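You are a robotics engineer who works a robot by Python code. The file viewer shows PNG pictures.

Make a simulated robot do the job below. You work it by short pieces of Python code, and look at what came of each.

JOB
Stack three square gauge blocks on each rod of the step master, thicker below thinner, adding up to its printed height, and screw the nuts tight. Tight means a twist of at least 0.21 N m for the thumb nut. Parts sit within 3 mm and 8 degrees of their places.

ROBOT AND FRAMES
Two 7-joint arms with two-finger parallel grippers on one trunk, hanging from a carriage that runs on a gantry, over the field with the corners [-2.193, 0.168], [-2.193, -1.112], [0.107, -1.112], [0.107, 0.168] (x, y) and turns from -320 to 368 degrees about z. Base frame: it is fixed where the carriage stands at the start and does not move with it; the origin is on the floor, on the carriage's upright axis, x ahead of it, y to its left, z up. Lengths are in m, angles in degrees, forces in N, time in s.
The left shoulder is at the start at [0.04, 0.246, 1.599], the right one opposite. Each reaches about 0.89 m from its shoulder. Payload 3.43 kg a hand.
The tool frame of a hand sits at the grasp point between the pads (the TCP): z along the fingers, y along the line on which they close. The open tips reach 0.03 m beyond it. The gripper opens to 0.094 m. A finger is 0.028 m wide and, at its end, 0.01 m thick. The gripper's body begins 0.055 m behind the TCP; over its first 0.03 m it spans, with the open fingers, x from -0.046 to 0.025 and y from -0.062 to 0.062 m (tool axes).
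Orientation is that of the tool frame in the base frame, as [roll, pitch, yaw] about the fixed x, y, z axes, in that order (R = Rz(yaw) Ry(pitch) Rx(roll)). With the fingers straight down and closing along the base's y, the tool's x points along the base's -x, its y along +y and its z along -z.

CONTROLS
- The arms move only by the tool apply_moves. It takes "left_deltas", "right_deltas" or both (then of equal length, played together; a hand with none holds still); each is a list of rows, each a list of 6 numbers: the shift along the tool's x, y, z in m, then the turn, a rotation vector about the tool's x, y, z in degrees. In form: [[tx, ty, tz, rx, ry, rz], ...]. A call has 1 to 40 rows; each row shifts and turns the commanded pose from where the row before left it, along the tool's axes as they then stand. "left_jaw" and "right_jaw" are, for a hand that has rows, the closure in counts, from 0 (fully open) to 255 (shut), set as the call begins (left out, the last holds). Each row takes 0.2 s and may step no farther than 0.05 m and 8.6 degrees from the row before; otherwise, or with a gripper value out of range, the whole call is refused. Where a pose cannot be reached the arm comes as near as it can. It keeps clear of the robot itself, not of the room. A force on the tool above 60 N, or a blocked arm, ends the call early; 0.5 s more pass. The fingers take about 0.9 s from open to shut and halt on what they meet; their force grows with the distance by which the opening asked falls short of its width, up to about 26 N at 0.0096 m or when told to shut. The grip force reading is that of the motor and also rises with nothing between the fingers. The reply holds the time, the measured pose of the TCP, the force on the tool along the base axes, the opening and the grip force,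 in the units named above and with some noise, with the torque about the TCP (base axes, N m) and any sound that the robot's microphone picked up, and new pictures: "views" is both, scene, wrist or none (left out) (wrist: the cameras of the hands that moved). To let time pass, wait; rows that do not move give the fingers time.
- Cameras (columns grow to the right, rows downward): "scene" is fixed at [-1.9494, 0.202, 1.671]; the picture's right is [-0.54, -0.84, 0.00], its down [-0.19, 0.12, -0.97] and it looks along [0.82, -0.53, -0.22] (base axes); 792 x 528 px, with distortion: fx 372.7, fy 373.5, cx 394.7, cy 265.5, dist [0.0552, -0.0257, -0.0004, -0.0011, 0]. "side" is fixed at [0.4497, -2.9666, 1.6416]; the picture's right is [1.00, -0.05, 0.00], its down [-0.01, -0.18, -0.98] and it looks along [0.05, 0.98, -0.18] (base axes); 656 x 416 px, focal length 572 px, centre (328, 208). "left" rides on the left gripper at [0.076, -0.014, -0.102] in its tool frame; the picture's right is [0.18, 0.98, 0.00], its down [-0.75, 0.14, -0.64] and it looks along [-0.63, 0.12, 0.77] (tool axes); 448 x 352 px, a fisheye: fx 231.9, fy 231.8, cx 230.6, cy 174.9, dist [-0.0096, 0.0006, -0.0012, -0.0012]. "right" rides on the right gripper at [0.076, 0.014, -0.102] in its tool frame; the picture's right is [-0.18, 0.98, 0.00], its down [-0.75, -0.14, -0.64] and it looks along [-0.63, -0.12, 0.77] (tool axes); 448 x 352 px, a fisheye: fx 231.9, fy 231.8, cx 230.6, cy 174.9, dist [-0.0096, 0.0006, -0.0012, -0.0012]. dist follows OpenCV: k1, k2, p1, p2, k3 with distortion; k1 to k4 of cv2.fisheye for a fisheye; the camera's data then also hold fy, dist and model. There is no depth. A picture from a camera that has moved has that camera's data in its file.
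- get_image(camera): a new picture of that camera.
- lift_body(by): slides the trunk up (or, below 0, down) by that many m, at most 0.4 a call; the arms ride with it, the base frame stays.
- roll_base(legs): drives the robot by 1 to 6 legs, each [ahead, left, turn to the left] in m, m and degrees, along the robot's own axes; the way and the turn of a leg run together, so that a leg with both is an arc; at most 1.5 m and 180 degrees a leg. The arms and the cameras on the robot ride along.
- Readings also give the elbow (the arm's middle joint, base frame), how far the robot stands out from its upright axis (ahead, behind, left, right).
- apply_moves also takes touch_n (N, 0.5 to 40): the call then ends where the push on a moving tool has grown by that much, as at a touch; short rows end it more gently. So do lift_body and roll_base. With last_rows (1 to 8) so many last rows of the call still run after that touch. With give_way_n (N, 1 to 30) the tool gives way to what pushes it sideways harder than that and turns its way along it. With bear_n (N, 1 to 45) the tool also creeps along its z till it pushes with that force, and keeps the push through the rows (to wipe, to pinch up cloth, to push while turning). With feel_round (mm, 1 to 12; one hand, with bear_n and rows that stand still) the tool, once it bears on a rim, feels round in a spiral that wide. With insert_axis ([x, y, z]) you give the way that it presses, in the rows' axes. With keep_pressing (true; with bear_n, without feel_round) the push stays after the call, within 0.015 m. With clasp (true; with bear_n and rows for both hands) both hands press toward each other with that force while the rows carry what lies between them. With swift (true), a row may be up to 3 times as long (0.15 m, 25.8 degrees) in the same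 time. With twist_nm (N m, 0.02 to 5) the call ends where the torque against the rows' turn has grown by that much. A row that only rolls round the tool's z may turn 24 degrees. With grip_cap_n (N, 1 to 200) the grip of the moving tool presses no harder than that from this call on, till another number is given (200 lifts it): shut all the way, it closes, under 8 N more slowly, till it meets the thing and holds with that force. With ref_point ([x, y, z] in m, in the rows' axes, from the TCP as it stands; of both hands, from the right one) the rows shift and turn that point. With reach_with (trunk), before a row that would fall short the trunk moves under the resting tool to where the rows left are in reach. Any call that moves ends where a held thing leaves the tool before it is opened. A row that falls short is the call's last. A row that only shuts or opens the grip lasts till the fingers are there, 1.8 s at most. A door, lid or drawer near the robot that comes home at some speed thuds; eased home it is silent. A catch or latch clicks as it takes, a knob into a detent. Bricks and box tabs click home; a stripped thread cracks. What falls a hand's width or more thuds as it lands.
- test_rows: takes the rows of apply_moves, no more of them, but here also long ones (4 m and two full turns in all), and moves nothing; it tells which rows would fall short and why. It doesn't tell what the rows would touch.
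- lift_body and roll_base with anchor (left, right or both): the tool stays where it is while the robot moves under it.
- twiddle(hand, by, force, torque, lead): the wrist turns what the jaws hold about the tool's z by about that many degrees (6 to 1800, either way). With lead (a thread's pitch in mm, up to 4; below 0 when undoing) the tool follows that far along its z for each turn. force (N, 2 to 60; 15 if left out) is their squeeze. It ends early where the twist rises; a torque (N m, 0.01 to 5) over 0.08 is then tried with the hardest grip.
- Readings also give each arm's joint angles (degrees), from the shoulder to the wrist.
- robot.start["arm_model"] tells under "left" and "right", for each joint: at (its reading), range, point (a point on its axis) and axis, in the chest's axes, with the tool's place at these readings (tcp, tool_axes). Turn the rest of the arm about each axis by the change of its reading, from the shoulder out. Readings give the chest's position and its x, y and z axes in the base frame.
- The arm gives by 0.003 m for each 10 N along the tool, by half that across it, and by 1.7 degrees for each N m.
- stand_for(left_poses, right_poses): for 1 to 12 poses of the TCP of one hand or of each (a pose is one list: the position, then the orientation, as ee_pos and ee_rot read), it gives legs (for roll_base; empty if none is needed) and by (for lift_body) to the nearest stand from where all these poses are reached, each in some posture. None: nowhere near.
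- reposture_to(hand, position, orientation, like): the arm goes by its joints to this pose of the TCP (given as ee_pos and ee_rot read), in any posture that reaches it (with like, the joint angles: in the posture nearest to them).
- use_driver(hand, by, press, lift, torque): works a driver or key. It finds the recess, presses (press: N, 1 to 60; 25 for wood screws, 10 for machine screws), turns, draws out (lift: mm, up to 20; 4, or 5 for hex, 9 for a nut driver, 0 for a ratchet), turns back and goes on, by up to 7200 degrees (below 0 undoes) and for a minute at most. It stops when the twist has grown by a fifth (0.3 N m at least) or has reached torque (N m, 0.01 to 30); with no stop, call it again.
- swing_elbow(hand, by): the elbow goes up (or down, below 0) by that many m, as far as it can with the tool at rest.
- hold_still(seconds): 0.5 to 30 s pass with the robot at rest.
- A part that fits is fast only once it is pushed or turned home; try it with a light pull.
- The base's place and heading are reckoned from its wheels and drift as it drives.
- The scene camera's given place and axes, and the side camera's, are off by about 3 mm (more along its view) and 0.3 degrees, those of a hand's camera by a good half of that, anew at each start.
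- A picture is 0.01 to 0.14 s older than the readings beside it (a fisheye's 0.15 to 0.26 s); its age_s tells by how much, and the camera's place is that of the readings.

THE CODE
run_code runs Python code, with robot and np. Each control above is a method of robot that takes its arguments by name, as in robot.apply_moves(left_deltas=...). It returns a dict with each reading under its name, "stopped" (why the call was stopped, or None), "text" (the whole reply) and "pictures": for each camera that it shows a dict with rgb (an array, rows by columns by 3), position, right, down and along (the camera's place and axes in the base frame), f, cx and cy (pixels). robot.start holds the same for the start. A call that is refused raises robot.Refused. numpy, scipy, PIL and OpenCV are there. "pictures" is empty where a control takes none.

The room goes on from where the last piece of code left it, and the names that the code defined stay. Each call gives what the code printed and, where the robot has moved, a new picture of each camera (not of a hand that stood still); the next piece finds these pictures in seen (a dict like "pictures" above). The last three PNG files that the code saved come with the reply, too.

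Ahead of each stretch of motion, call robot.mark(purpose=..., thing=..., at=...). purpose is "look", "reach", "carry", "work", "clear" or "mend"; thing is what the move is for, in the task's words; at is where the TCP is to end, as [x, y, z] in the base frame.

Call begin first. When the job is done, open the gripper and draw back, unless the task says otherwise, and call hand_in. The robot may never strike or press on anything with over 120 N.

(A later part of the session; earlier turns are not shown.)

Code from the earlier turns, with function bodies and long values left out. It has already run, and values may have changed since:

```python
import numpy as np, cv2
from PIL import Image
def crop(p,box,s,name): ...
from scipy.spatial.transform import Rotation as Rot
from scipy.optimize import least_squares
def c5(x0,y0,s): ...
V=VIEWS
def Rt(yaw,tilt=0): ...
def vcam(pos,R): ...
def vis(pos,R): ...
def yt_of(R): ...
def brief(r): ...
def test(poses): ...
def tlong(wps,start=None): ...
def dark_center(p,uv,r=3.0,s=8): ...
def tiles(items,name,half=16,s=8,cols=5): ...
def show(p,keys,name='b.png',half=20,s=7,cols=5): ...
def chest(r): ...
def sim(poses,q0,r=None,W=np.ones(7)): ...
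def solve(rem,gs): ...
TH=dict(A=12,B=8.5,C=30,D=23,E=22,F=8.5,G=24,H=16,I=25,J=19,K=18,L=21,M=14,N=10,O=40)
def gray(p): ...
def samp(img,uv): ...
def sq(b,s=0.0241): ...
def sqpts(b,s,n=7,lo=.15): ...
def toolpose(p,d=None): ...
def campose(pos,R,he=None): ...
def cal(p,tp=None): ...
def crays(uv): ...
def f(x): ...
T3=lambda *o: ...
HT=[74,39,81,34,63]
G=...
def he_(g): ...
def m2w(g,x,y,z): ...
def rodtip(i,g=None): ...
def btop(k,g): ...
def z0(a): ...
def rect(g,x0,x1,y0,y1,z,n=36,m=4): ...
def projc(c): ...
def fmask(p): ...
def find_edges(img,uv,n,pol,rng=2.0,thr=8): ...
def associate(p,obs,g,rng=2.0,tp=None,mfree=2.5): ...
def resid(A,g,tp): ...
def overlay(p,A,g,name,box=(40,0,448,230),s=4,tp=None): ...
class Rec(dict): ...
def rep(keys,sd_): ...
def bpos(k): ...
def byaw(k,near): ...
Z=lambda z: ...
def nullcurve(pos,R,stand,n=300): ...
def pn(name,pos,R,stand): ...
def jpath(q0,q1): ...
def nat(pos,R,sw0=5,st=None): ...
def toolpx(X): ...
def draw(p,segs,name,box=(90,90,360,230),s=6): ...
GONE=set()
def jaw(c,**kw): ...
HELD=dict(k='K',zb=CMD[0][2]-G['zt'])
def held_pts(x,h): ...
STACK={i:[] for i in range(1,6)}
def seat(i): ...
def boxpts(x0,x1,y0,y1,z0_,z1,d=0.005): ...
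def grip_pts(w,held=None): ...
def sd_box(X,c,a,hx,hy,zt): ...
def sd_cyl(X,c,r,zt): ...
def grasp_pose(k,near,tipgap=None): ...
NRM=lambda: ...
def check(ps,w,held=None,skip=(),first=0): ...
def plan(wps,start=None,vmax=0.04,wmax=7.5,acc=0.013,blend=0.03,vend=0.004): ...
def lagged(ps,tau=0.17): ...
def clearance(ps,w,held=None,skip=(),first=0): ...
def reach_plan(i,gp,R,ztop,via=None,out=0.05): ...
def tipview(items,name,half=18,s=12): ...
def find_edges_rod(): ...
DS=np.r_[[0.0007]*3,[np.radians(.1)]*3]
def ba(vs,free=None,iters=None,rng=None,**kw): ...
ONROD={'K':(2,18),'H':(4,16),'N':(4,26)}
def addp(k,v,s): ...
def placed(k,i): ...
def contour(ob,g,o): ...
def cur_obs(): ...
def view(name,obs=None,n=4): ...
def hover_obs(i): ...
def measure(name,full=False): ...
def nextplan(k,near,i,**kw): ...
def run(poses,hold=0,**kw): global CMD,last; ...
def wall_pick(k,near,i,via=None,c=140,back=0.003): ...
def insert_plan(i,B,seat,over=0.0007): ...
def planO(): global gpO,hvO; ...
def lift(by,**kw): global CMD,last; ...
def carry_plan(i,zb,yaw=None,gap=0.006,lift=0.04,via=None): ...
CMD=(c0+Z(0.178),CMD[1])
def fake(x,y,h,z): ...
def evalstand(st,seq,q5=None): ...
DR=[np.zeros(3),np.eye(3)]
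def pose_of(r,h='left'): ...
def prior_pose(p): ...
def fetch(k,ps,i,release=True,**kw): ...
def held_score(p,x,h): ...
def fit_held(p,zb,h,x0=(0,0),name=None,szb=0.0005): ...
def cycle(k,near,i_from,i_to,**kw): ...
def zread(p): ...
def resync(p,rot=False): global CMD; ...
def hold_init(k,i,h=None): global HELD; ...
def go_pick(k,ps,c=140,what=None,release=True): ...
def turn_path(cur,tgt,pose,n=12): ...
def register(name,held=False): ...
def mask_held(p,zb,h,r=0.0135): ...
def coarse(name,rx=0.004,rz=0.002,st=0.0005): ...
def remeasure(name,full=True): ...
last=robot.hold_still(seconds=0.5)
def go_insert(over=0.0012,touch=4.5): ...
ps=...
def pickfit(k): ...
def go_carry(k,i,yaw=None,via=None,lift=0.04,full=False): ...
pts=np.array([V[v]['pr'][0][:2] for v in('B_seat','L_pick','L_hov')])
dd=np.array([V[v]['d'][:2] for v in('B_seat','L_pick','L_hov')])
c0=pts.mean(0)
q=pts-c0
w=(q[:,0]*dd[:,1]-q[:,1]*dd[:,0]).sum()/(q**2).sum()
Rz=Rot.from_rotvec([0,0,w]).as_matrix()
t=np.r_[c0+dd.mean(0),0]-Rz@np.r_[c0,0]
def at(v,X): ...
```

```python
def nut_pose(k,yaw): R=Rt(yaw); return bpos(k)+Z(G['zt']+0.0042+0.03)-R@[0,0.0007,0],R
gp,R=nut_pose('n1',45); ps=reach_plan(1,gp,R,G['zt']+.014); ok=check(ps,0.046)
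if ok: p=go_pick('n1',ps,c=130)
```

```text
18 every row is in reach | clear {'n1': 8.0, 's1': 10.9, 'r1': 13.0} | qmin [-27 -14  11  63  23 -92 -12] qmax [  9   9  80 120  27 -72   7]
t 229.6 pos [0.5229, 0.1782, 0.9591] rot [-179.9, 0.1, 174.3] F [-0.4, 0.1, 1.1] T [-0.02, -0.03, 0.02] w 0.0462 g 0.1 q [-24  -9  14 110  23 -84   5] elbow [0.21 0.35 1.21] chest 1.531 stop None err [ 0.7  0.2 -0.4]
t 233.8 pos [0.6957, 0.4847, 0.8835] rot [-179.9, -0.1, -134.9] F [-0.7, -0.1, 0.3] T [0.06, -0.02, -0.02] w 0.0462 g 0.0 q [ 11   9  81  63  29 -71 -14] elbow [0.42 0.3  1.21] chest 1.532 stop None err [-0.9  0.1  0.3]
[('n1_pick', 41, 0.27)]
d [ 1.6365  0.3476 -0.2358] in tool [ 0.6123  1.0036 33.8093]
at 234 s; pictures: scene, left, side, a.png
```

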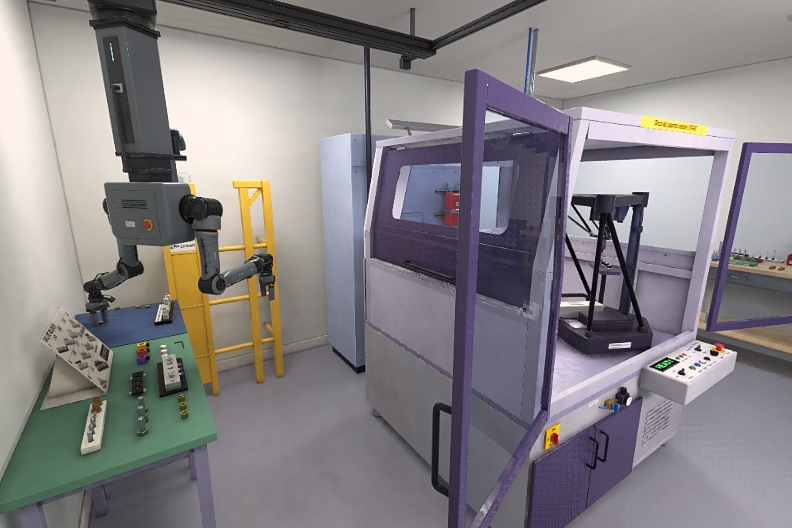

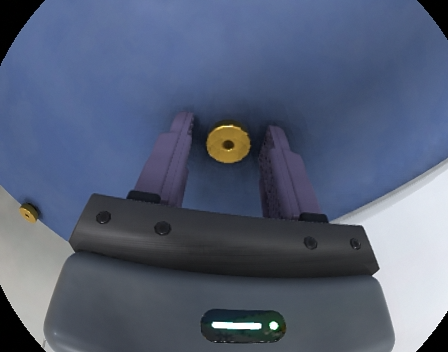

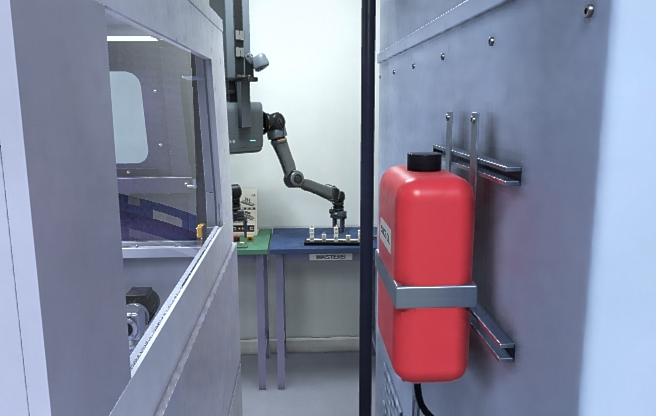

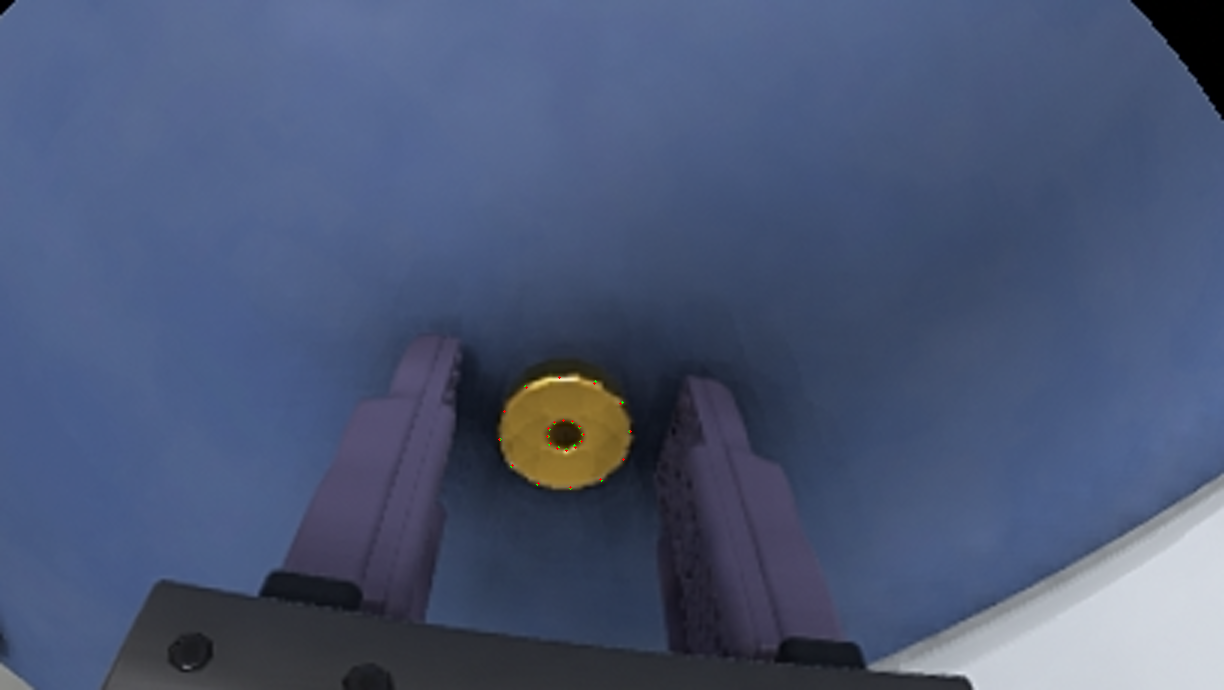

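```python
NH=G['nh']
def nut_pts(x):
    a=np.radians(np.r_[np.arange(-50,51,10),np.arange(130,231,10)]); C=z0(np.c_[np.cos(a),np.sin(a)]); b=np.arange(16)*np.pi/8; D=z0(np.c_[np.cos(b),np.sin(b)])
    c_=np.array([x[0],x[1],x[2]-G['nh']]); return np.vstack([c_+C*(G['nr']+x[3]),c_+D*(G['nrh']+x[4])]),np.vstack([C,D]),np.r_[[1]*len(a),[-1]*16]
def fit_nut(p,zb,x0,name=None,sz=0.0004):
    img=p['rgb'].astype(np.float32)@np.array([.8,.4,-.5],np.float32); best=(-1e9,)
    for dx in np.arange(-.003,.0031,.0003):
        for dy in(-.001,-.0005,0,.0005,.001):
            x=np.array([x0+dx,0.0007+dy,zb,0,0]); X,N,pol=nut_pts(x); uv=toolpx(X); n=toolpx(X+1e-4*N)-uv; n/=np.linalg.norm(n,axis=1)[:,None]; s=np.clip((samp(img,uv-n)-samp(img,uv+n))*pol,-20,50).sum()
            if s>best[0]: best=(s,x)
    x=best[1]; xp=x.copy(); sg=np.array([.002,.001,sz,.0003,.0005])
    for it in range(3):
        X,N,pol=nut_pts(x); uv=toolpx(X); tg=toolpx(X+1e-4*np.cross(N,[0,0,1]))-uv; n=np.c_[-tg[:,1],tg[:,0]]; n/=np.linalg.norm(n,axis=1)[:,None]; n*=np.sign(((toolpx(X+1e-4*N)-uv)*n).sum(1))[:,None]
        off=np.zeros(len(X)); ok=np.zeros(len(X),bool)
        for q in(1,-1): i=pol==q; off[i],ok[i]=find_edges(img,uv[i],n[i],q,1.5,4)
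        m=uv+off[:,None]*n; x=least_squares(lambda x:np.r_[((toolpx(nut_pts(x)[0])-m)*n).sum(1)[ok]/0.4,(x-xp)/sg],x,x_scale=1e-3,loss='soft_l1').x
    print('nut',np.round(x*1000,2),'n',ok.sum())
    if name:
        box=np.array((185,85,280,185)); S=8; im=cv2.resize(p['rgb'][box[1]:box[3],box[0]:box[2]],None,fx=S,fy=S,interpolation=cv2.INTER_CUBIC); im=(255*(im/255.)**.7).astype(np.uint8)
        F=lambda q:tuple(np.round((q-box[:2]+.5)*S-.5).astype(int).tolist())
        for q in m[ok]: cv2.circle(im,F(q),2,(0,255,0),-1)
        for q in toolpx(nut_pts(x)[0]): cv2.circle(im,F(q),2,(255,0,0),-1)
        Image.fromarray(im).save(name)
    return x
def measure_nut(name,zb=None):
    i=HELD['i']; zb=zb or HELD['zb']; p=view(name); mask_held(p,zb,G['nh'],0.0145); p['ds']=DS*[2.5,2.5,2.5,1,1,1.5]; c_=coarse(name); s=ba([name],free=[],rng=2.0)
    hx=fit_nut(p,zb,HELD['x'],'b.png'); tp=toolpose(p); resync(p); B=CMD[0]+tp[1]@hx[:3]; HELD['B']=B; HELD['hx']=hx
    print('d',p['d'][:3]*1000,'sd',s[name][:3]*1000,'tip-bottom',(rodtip(i)-B)*1000,'tilt',np.degrees(tp[1][:2,2]),'yaw',yt_of(tp[1])); overlay(p,p['A'],G,'a.png',s=3); return p
def carry_nut(k,i,yaw,lift=0.05,grip=True,via=None):
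    if grip: hold_init(k,i,G['nh'])
    ps=carry_plan(i,HELD['zb'],yaw,lift=lift,via=via)
    if not check(ps,0.028,(HELD['zb'],G['nh']),skip=(k,)): return
    if grip: robot.mark(purpose='reach',thing='thumb nut',at=CMD[0].tolist()); jaw(255); GONE.add(k)
    robot.mark(purpose='carry',thing='thumb nut to the %d mm rod'%HT[i-1],at=(ps[-1][0]-Z(.009)).tolist()); run(ps,hold=3); return measure_nut(k+'_hov')
p=carry_nut('n1',1,np.degrees(G['ma'])+90)
```

```text
17 every row is in reach | clear {'r1': 6.0} | qmin [-24  -6  -8  64  30 -99 -15] qmax [ 10  13  80 116  78 -73  69]
t 234.9 pos [0.6957, 0.4847, 0.8835] rot [-179.9, -0.1, -134.9] F [-0.5, 0.0, 0.1] T [-0.01, 0.01, 0.03] w 0.0260 g 26.4 q [ 11   9  81  63  29 -71 -14] elbow [0.42 0.3  1.21] chest 1.532 stop None err [-1.5 -0.2  0.1]
t 238.8 pos [0.5228, 0.1772, 0.9991] rot [-179.9, 0.2, -95.8] F [0.3, 0.6, -0.7] T [0.0, -0.01, 0.02] w 0.0260 g 25.7 q [-22   5  -2 114  64 -94  74] elbow [0.28 0.39 1.2 ] chest 1.532 stop None err [-0.8 -0.8 -2.4]
[('n1_hov', 154, 0.31)]
nut [-0.81  0.86 34.31  0.24 -0.17] n 38
d [0.8312 1.218  0.8792] sd [0.1627 0.2041 0.3575] tip-bottom [ 0.4023 -1.4281 -4.2099] tilt [0.1432 0.1901] yaw 84.19787659491271
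at 239 s; pictures: scene, left, side, b.png, a.png
```

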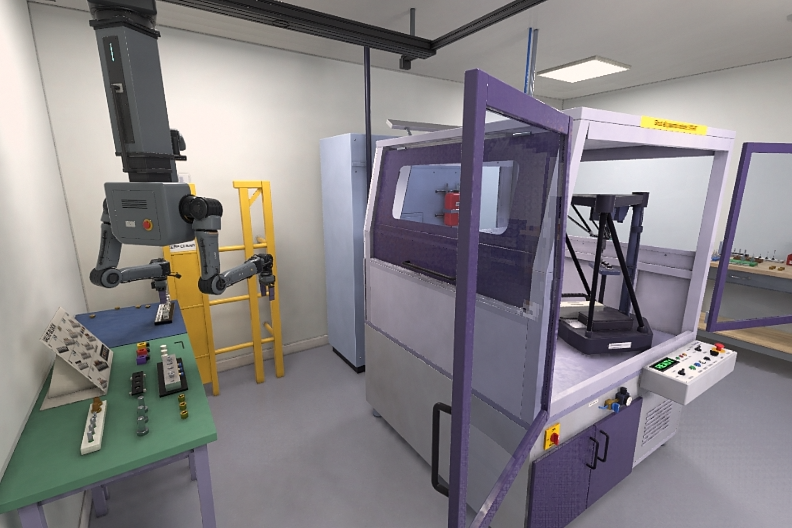

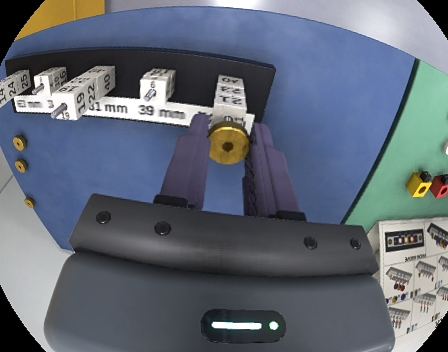

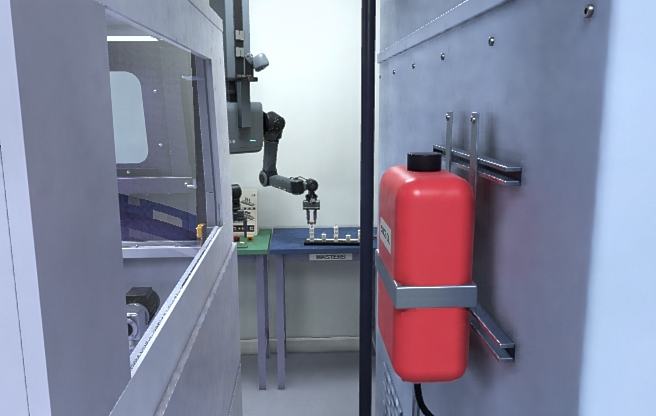

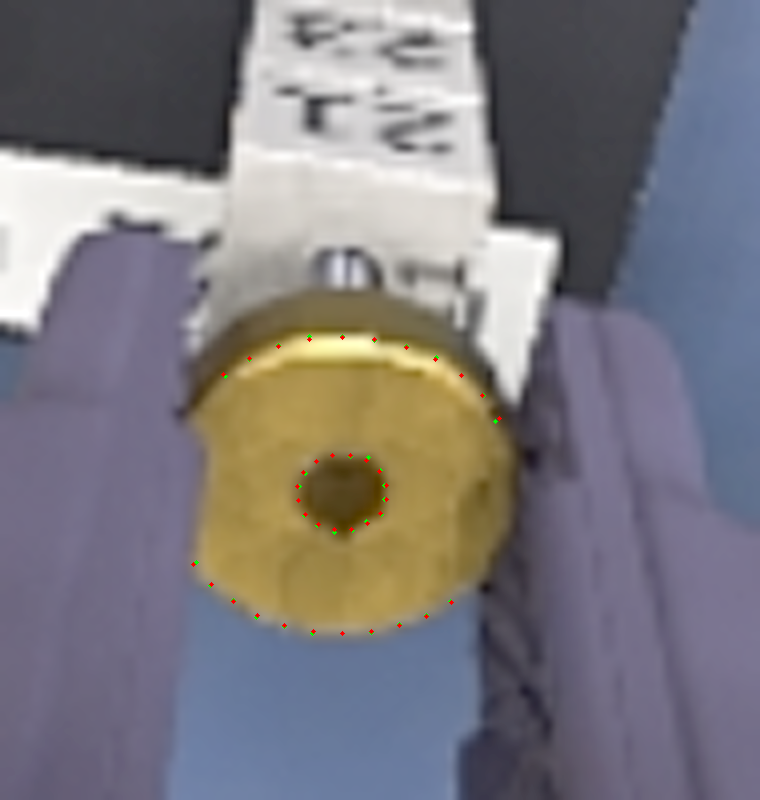

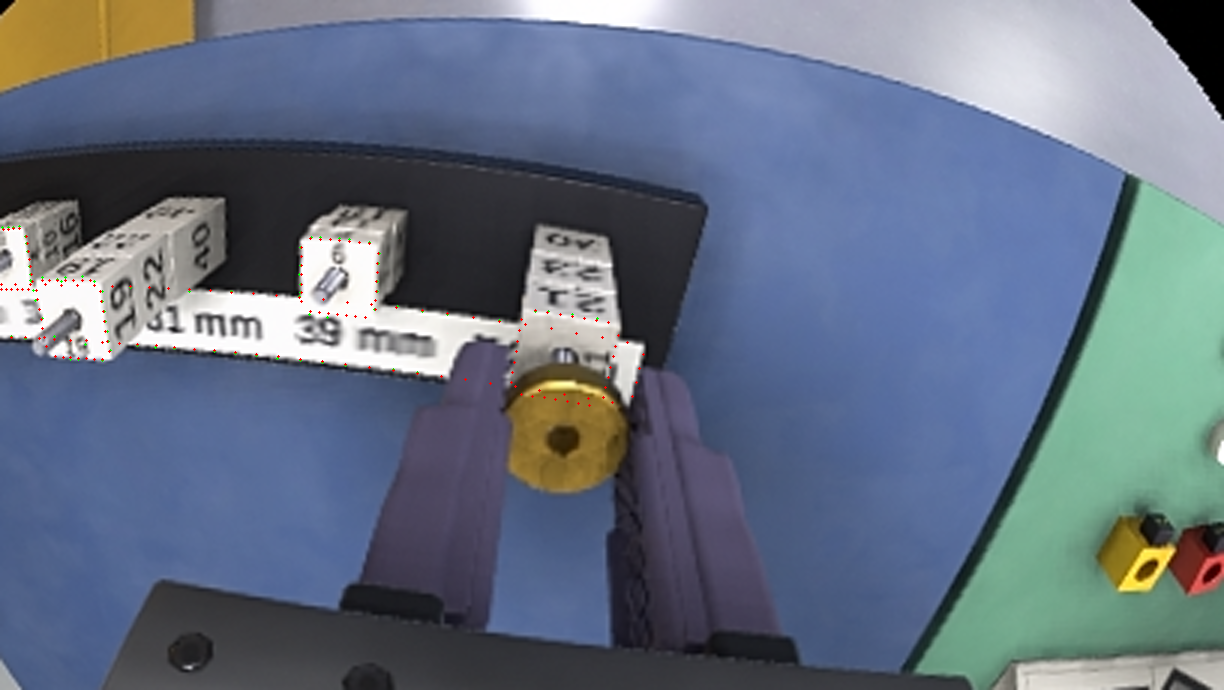

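```python
from PIL import Image
for c in ['left','scene','side']:
    r=robot.get_image(camera=c)
    p=r['pictures'][c] if 'pictures' in r else r
    im=Image.fromarray(p['rgb'])
    im=im.resize((im.width*(3 if c=='left' else 2),im.height*(3 if c=='left' else 2)),Image.LANCZOS); im.save(c+'.png')
print(G['nr'],G['nh'],G['nrh'],G['rr'],G['te'],G['zp'], DR)
```

```text
0.013527443018185406 0.013810374776735253 0.003686950386474919 0.0029397483412213197 0.015572666230325523 0.8715769511155269 [array([ 0.    , -0.0016,  0.    ]), array([[ 1.   , -0.003,  0.   ],
       [ 0.003,  1.   ,  0.   ],
       [ 0.   ,  0.   ,  1.   ]])]
at 239 s; pictures: left.png, scene.png, side.png
```

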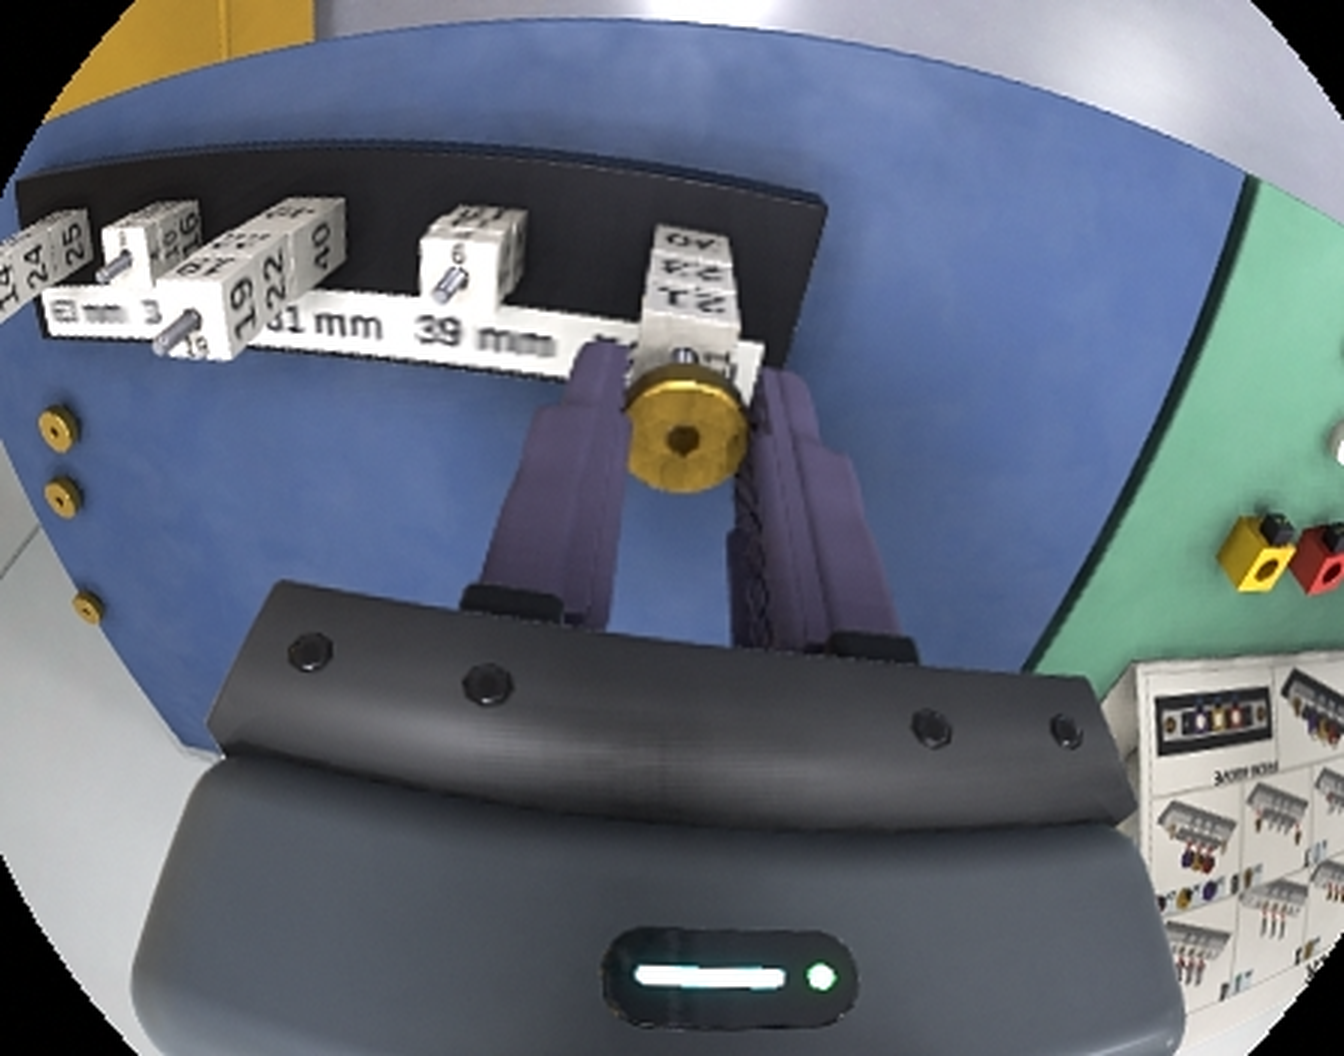

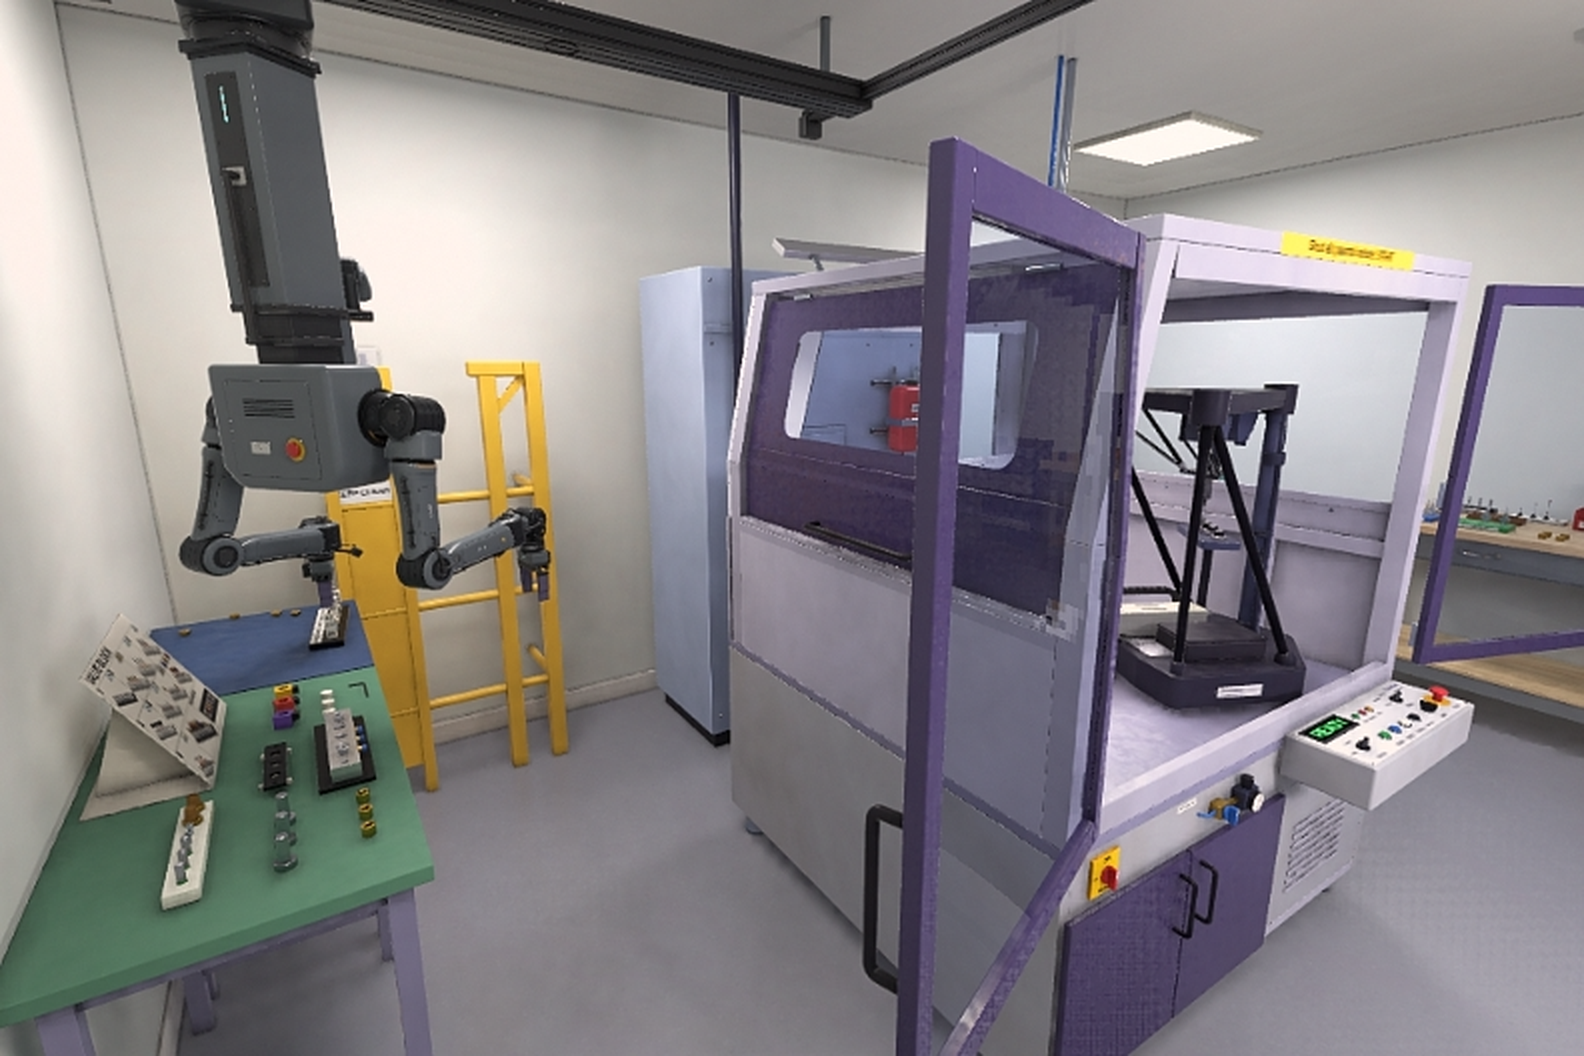

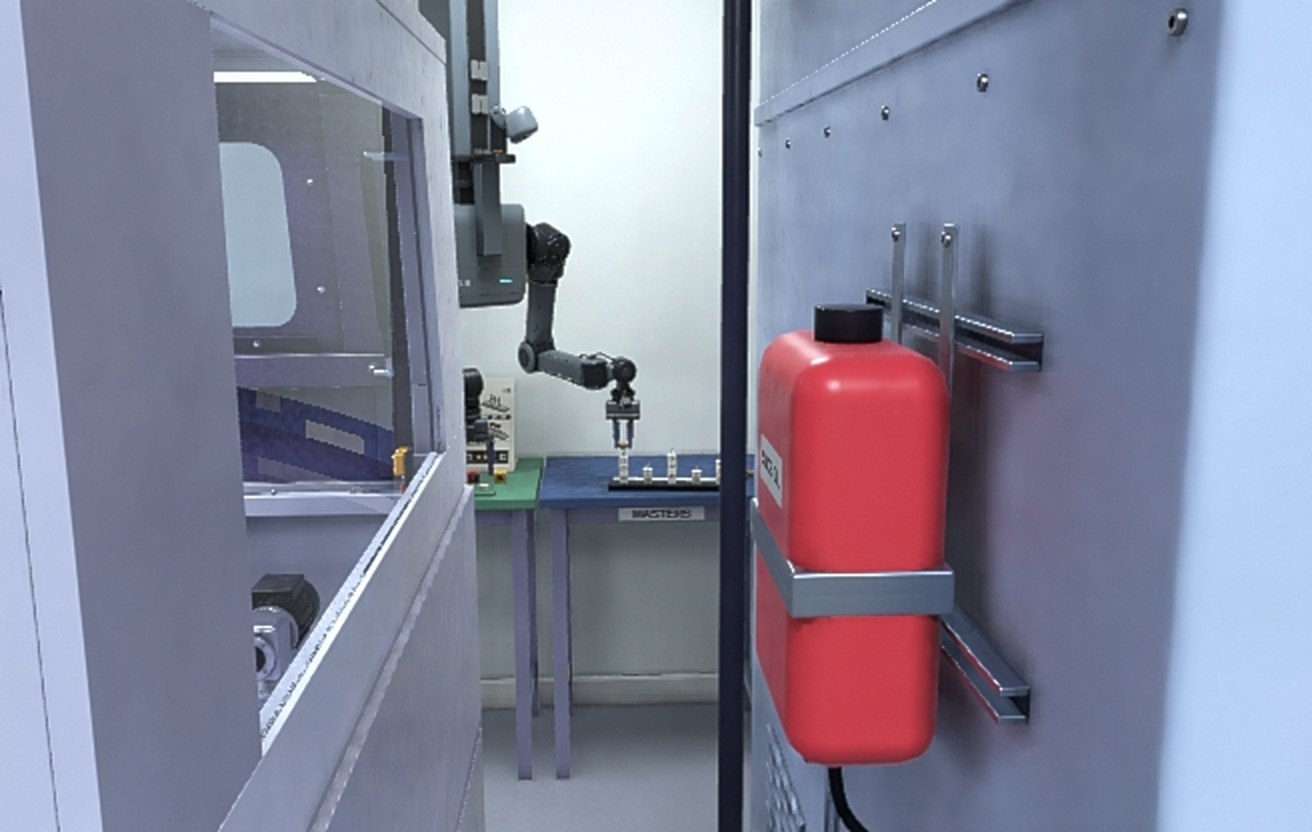

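```python
def nut_down(i,depth=0.010):
    d=rodtip(i)-HELD['B']; p0,R=CMD; gap=-d[2]
    zs=[max(gap-0.0035,0.0005),max(gap-0.0015,0.0012)]
    while zs[-1]<gap+depth: zs.append(zs[-1]+0.0013)
    return [CMD]+[(p0+[d[0],d[1],-z],R) for z in zs]
ps=nut_down(1); print(len(ps),test(ps))
robot.mark(purpose='carry',thing='thumb nut onto the 74 mm rod',at=ps[-1][0].tolist())
r=run(ps,touch_n=3); print(r['text']); print('bottom below tip',(rodtip(1)[2]-(pose_of(r)[0][2]-HELD['zb']))*1000)
```

```text
12 every row is in reach
t 241.6 pos [0.5226, 0.1763, 0.9873] rot [-179.9, 0.3, -95.8] F [0.0, -0.1, -0.8] T [-0.01, -0.01, 0.02] w 0.0260 g 25.9 q [-21   2   0 112  64 -91  70] elbow [0.26 0.37 1.2 ] chest 1.532 stop stopped in row 11 (left hand): the force on the tool changed by as  err [-1.2 -0.5  2. ]
t: 241.6
left_ee_pos: [0.5226, 0.1763, 0.9873]
left_ee_rot: [-179.9, 0.3, -95.8]
left_wrist_force: [0.0, -0.1, -0.8]
left_torque: [-0.01, -0.01, 0.02]
left_grip_width: 0.026
left_finger_force: 25.9
left_joint angles: [-21.3, 1.5, 0.3, 111.8, 63.8, -91.3, 70.0]
left_elbow: [0.2632, 0.3717, 1.2018]
right_ee_pos: [0.1427, -0.3052, 1.0416]
right_ee_rot: [179.7, 0.1, 99.5]
right_wrist_force: [-1.2, -0.1, 0.0]
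right_torque: [-0.03, 0.0, 0.0]
right_grip_width: 0.0937
right_finger_force: 0.0
right_joint angles: [-8.1, 0.0, 3.9, 109.5, 3.1, -101.1, 24.2]
right_elbow: [-0.0688, -0.0138, 1.1906]
left joints allow a turn about the tool's z of: [240.0, -110.0]
trunk travel left (down, up): [-0.684, 0.097]
robot x, y, heading: [0.0991, 0.1694, -49.5]
stands out: [0.43, 0.111, 0.376, 0.337]
chest position: [0.1039, 0.1651, 1.5318]
chest axes: [[0.6499, -0.76, 0.0], [0.76, 0.6499, 0.0], [0.0, 0.0, 1.0]]
stopped in row 11 (left hand): the force on the tool changed by as much as was asked; the commanded pose now lies on the row's line, as far along as the tool got
bottom below tip 8.194763628536993
at 242 s; pictures: scene, left, side
```

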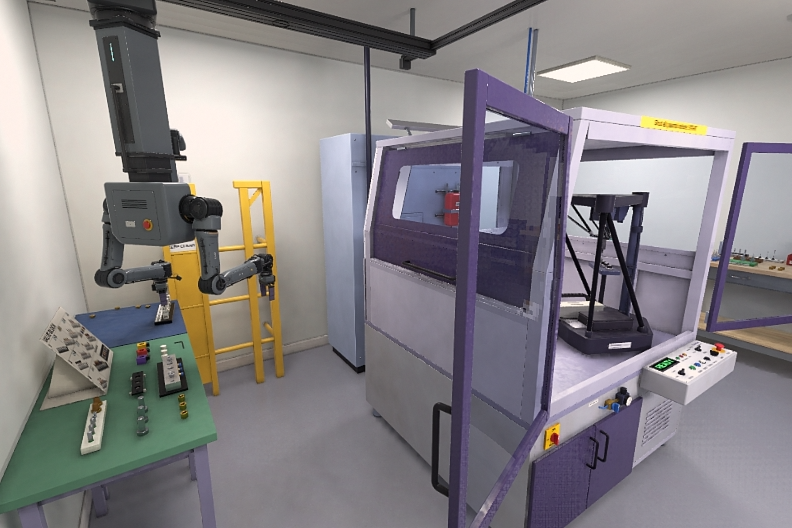

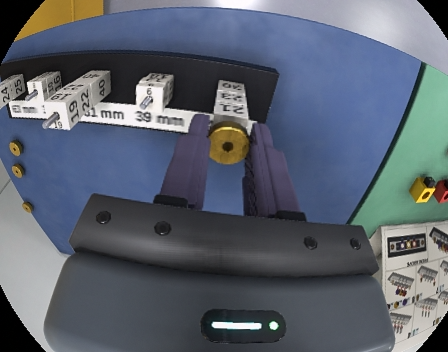

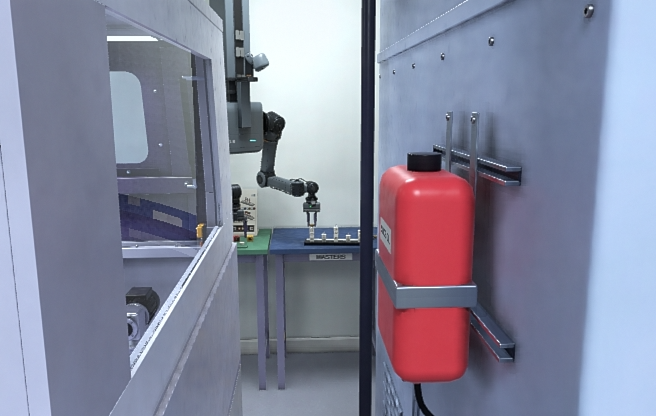

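```python
C0=CMD
p=measure_nut('n1_on'); print(C0[0],CMD[0])
crop(V['n1_hov'],(180,70,290,190),8,'c1.png'); crop(p,(180,70,290,190),8,'c2.png')
a=np.hstack([np.array(Image.open('c1.png')),np.array(Image.open('c2.png'))]); Image.fromarray(a).save('c.png')
```

```text
[('n1_on', 151, 0.24)]
nut [-0.81  0.89 34.31  0.24 -0.2 ] n 38
d [ 1.1344  0.4531 -0.1896] sd [0.1838 0.2116 0.3557] tip-bottom [-0.1998  0.2821  7.6005] tilt [0.1491 0.2427] yaw 84.19617733850077
[0.5221 0.1763 0.9873] [0.5235 0.1765 0.9879]
at 242 s; pictures: c1.png, c2.png, c.png
```

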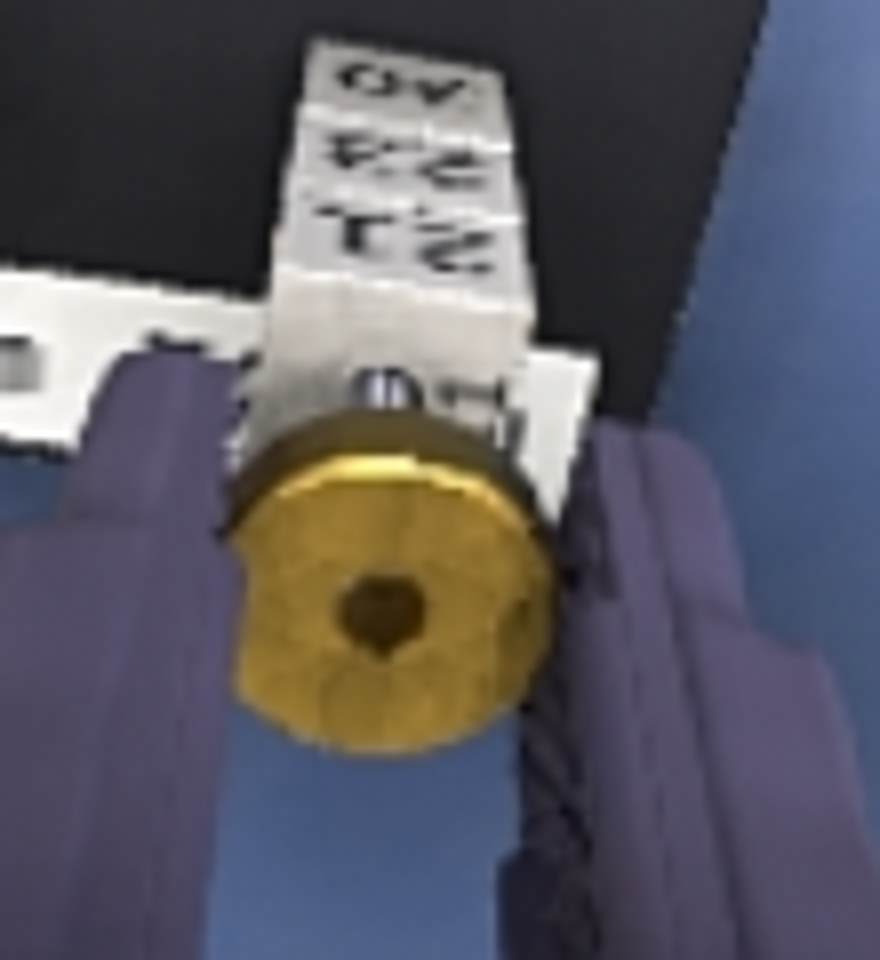

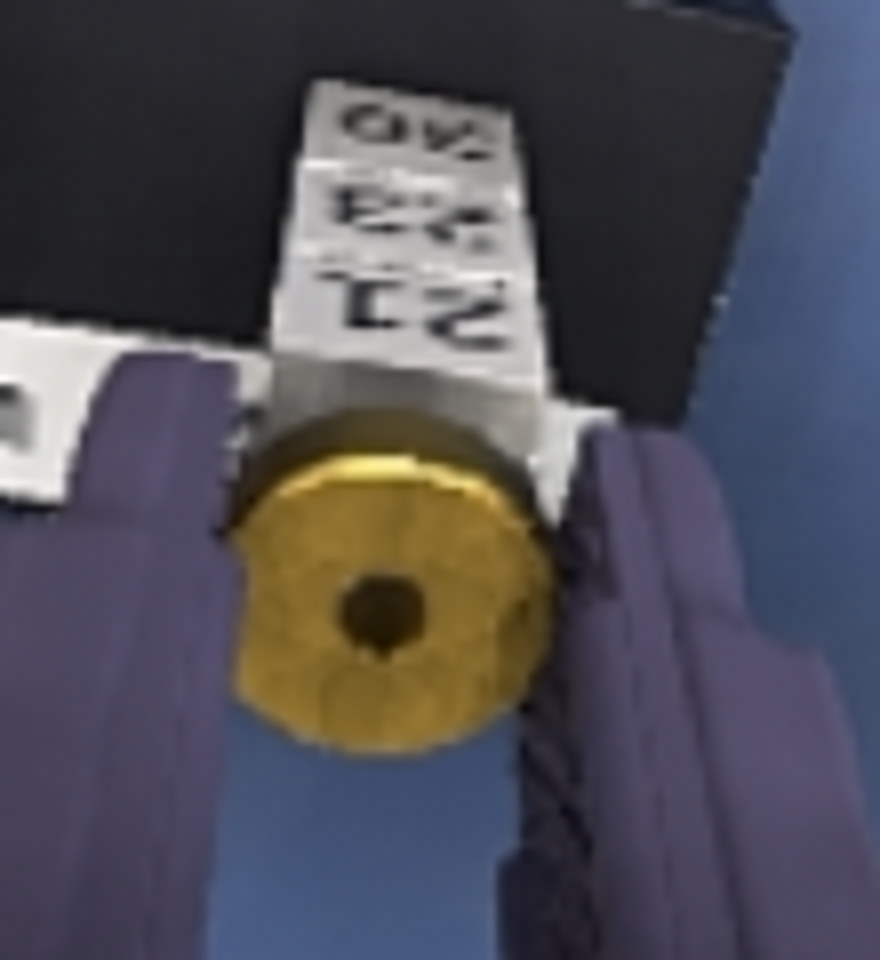

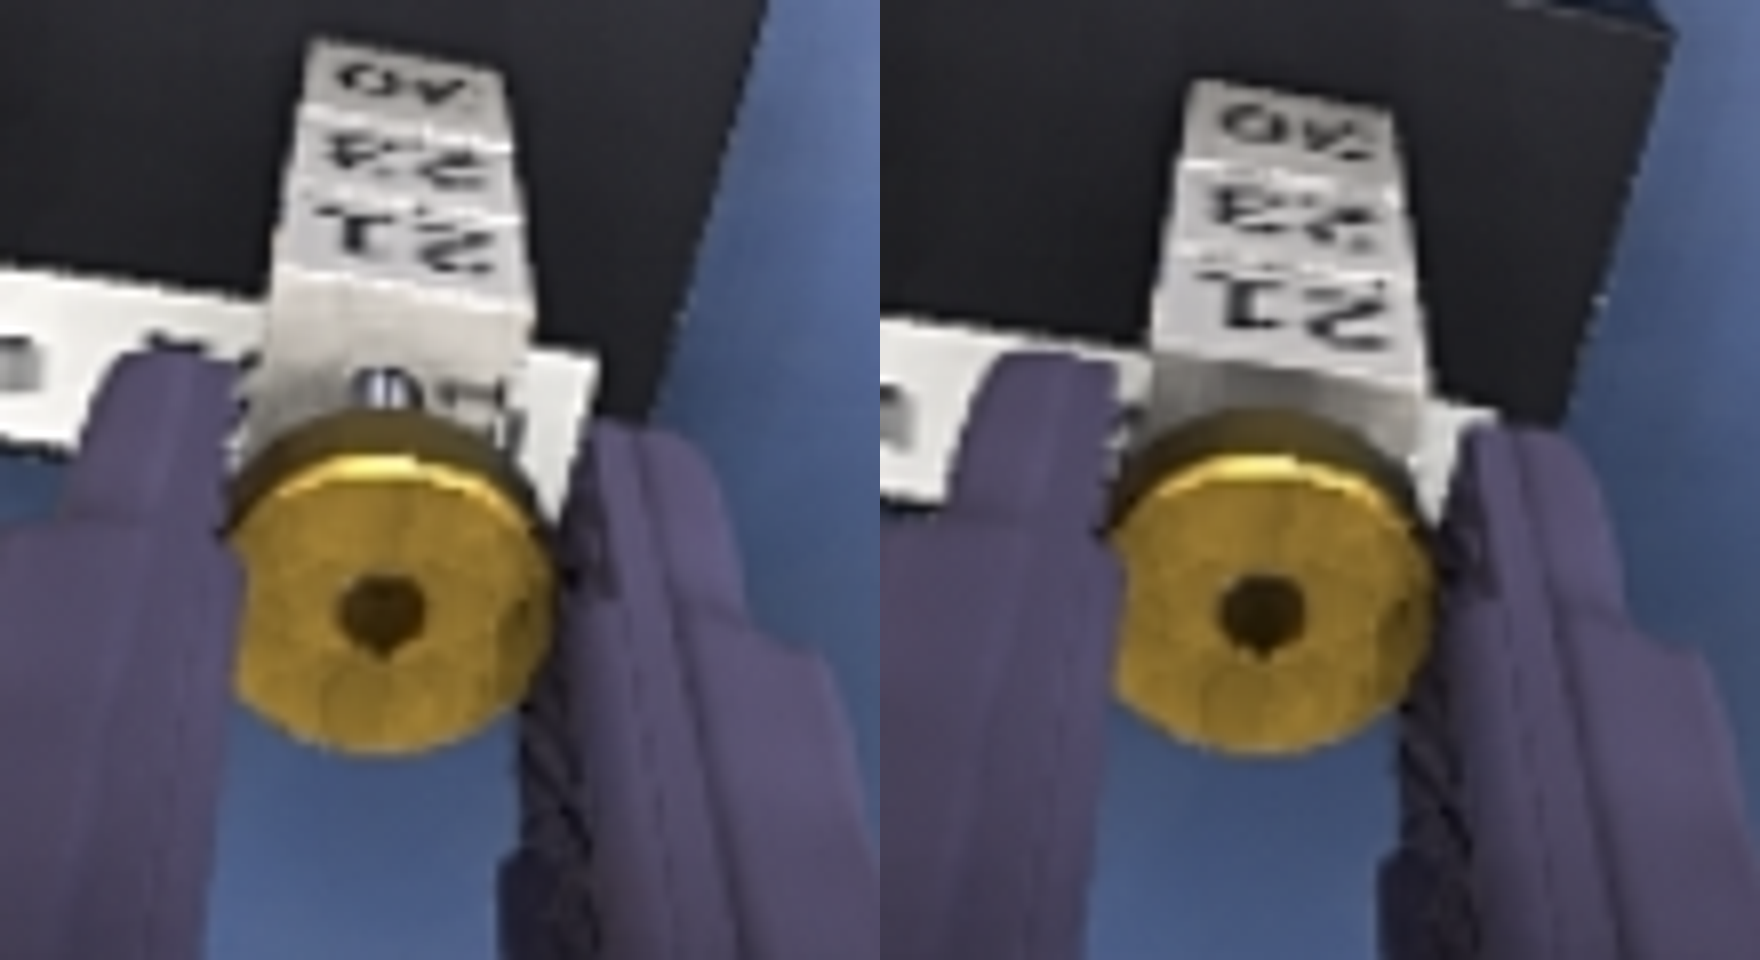

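```python
def after(r):
    global last,CMD
    last=r; pm,Rm=pose_of(r); CMD=(pm,Rt(yt_of(Rm)) if np.isscalar(yt_of(Rm)) else Rm); print(brief(r))
    extra=[l for l in r['text'].split('\n') if not l.startswith(('t:','left_','right_','trunk travel','robot x','stands out','chest '))]
    print('  ',extra, r.get('left_mean force'))
print(yt_of(CMD[1]))
robot.mark(purpose='work',thing='thumb nut on the 74 mm rod',at=(CMD[0]-Z(0.008)).tolist())
rows=[[0]*6]+[[0,0,0,0,0,a] for a in (8,14,18,18,18,18,16,10)]+[[0]*6]*2
r=robot.apply_moves(left_deltas=rows,bear_n=4,twist_nm=0.25,ref_point=[-0.0007,0.0002,0.0]); after(r)
```

```text
84.22679592860061
t 244.0 pos [0.5226, 0.1773, 0.9813] rot [179.9, 0.2, 143.9] F [0.0, 2.9, 5.0] T [-0.04, 0.08, 0.0] w 0.0260 g 25.7 q [-26  -8  15 115   9 -88 -12] elbow [0.21 0.36 1.21] chest 1.532 stop None
   ["left joints allow a turn about the tool's z of: [230.0, -240.0]"] [1.27, 3.1, 4.33]
at 244 s; pictures: scene, left, side
```

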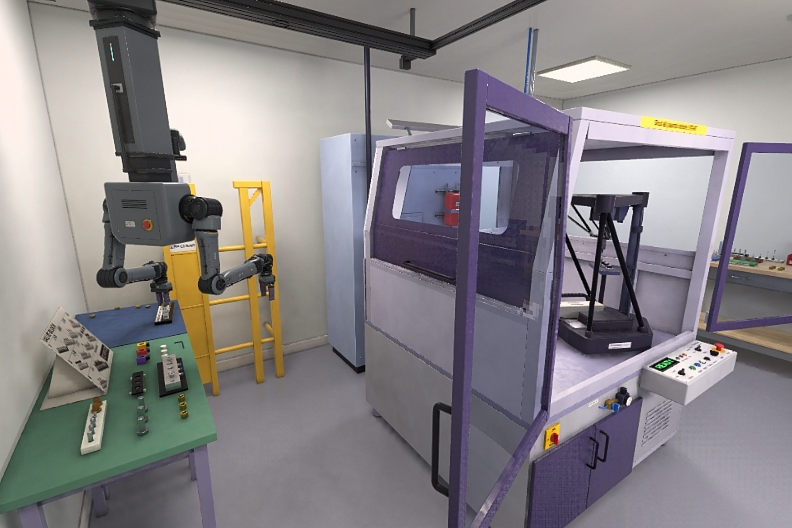

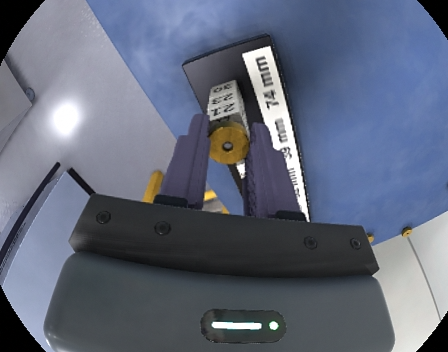

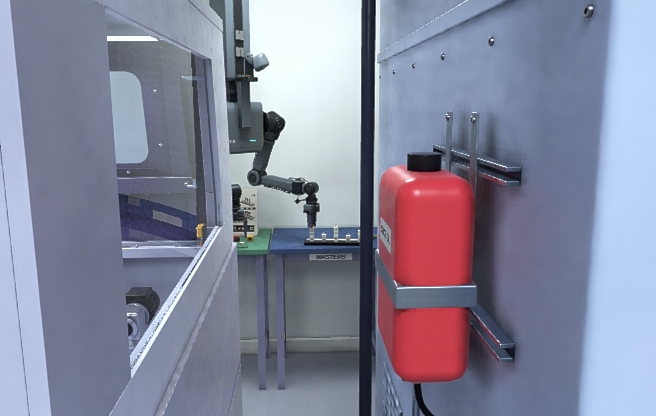

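```python
C0=CMD
p=measure_nut('n1_on2'); print(C0[0],CMD[0], 'gap', (HELD['B'][2]-seat(1))*1000)
crop(p,(180,70,290,190),8,'c2.png')
```

```text
[('n1_on2', 40, 0.24)]
nut [-0.74  0.8  34.31  0.16 -0.11] n 38
d [0.3968 0.149  0.6817] sd [0.3015 0.2201 0.9049] tip-bottom [-0.8113  0.1929 13.7981] tilt [ 0.1958 -0.0132] yaw -35.74409704727864
[0.5221 0.1773 0.9813] [0.5223 0.1774 0.9817] gap 2.2745422366931
at 244 s; pictures: b.png, a.png, c2.png
```

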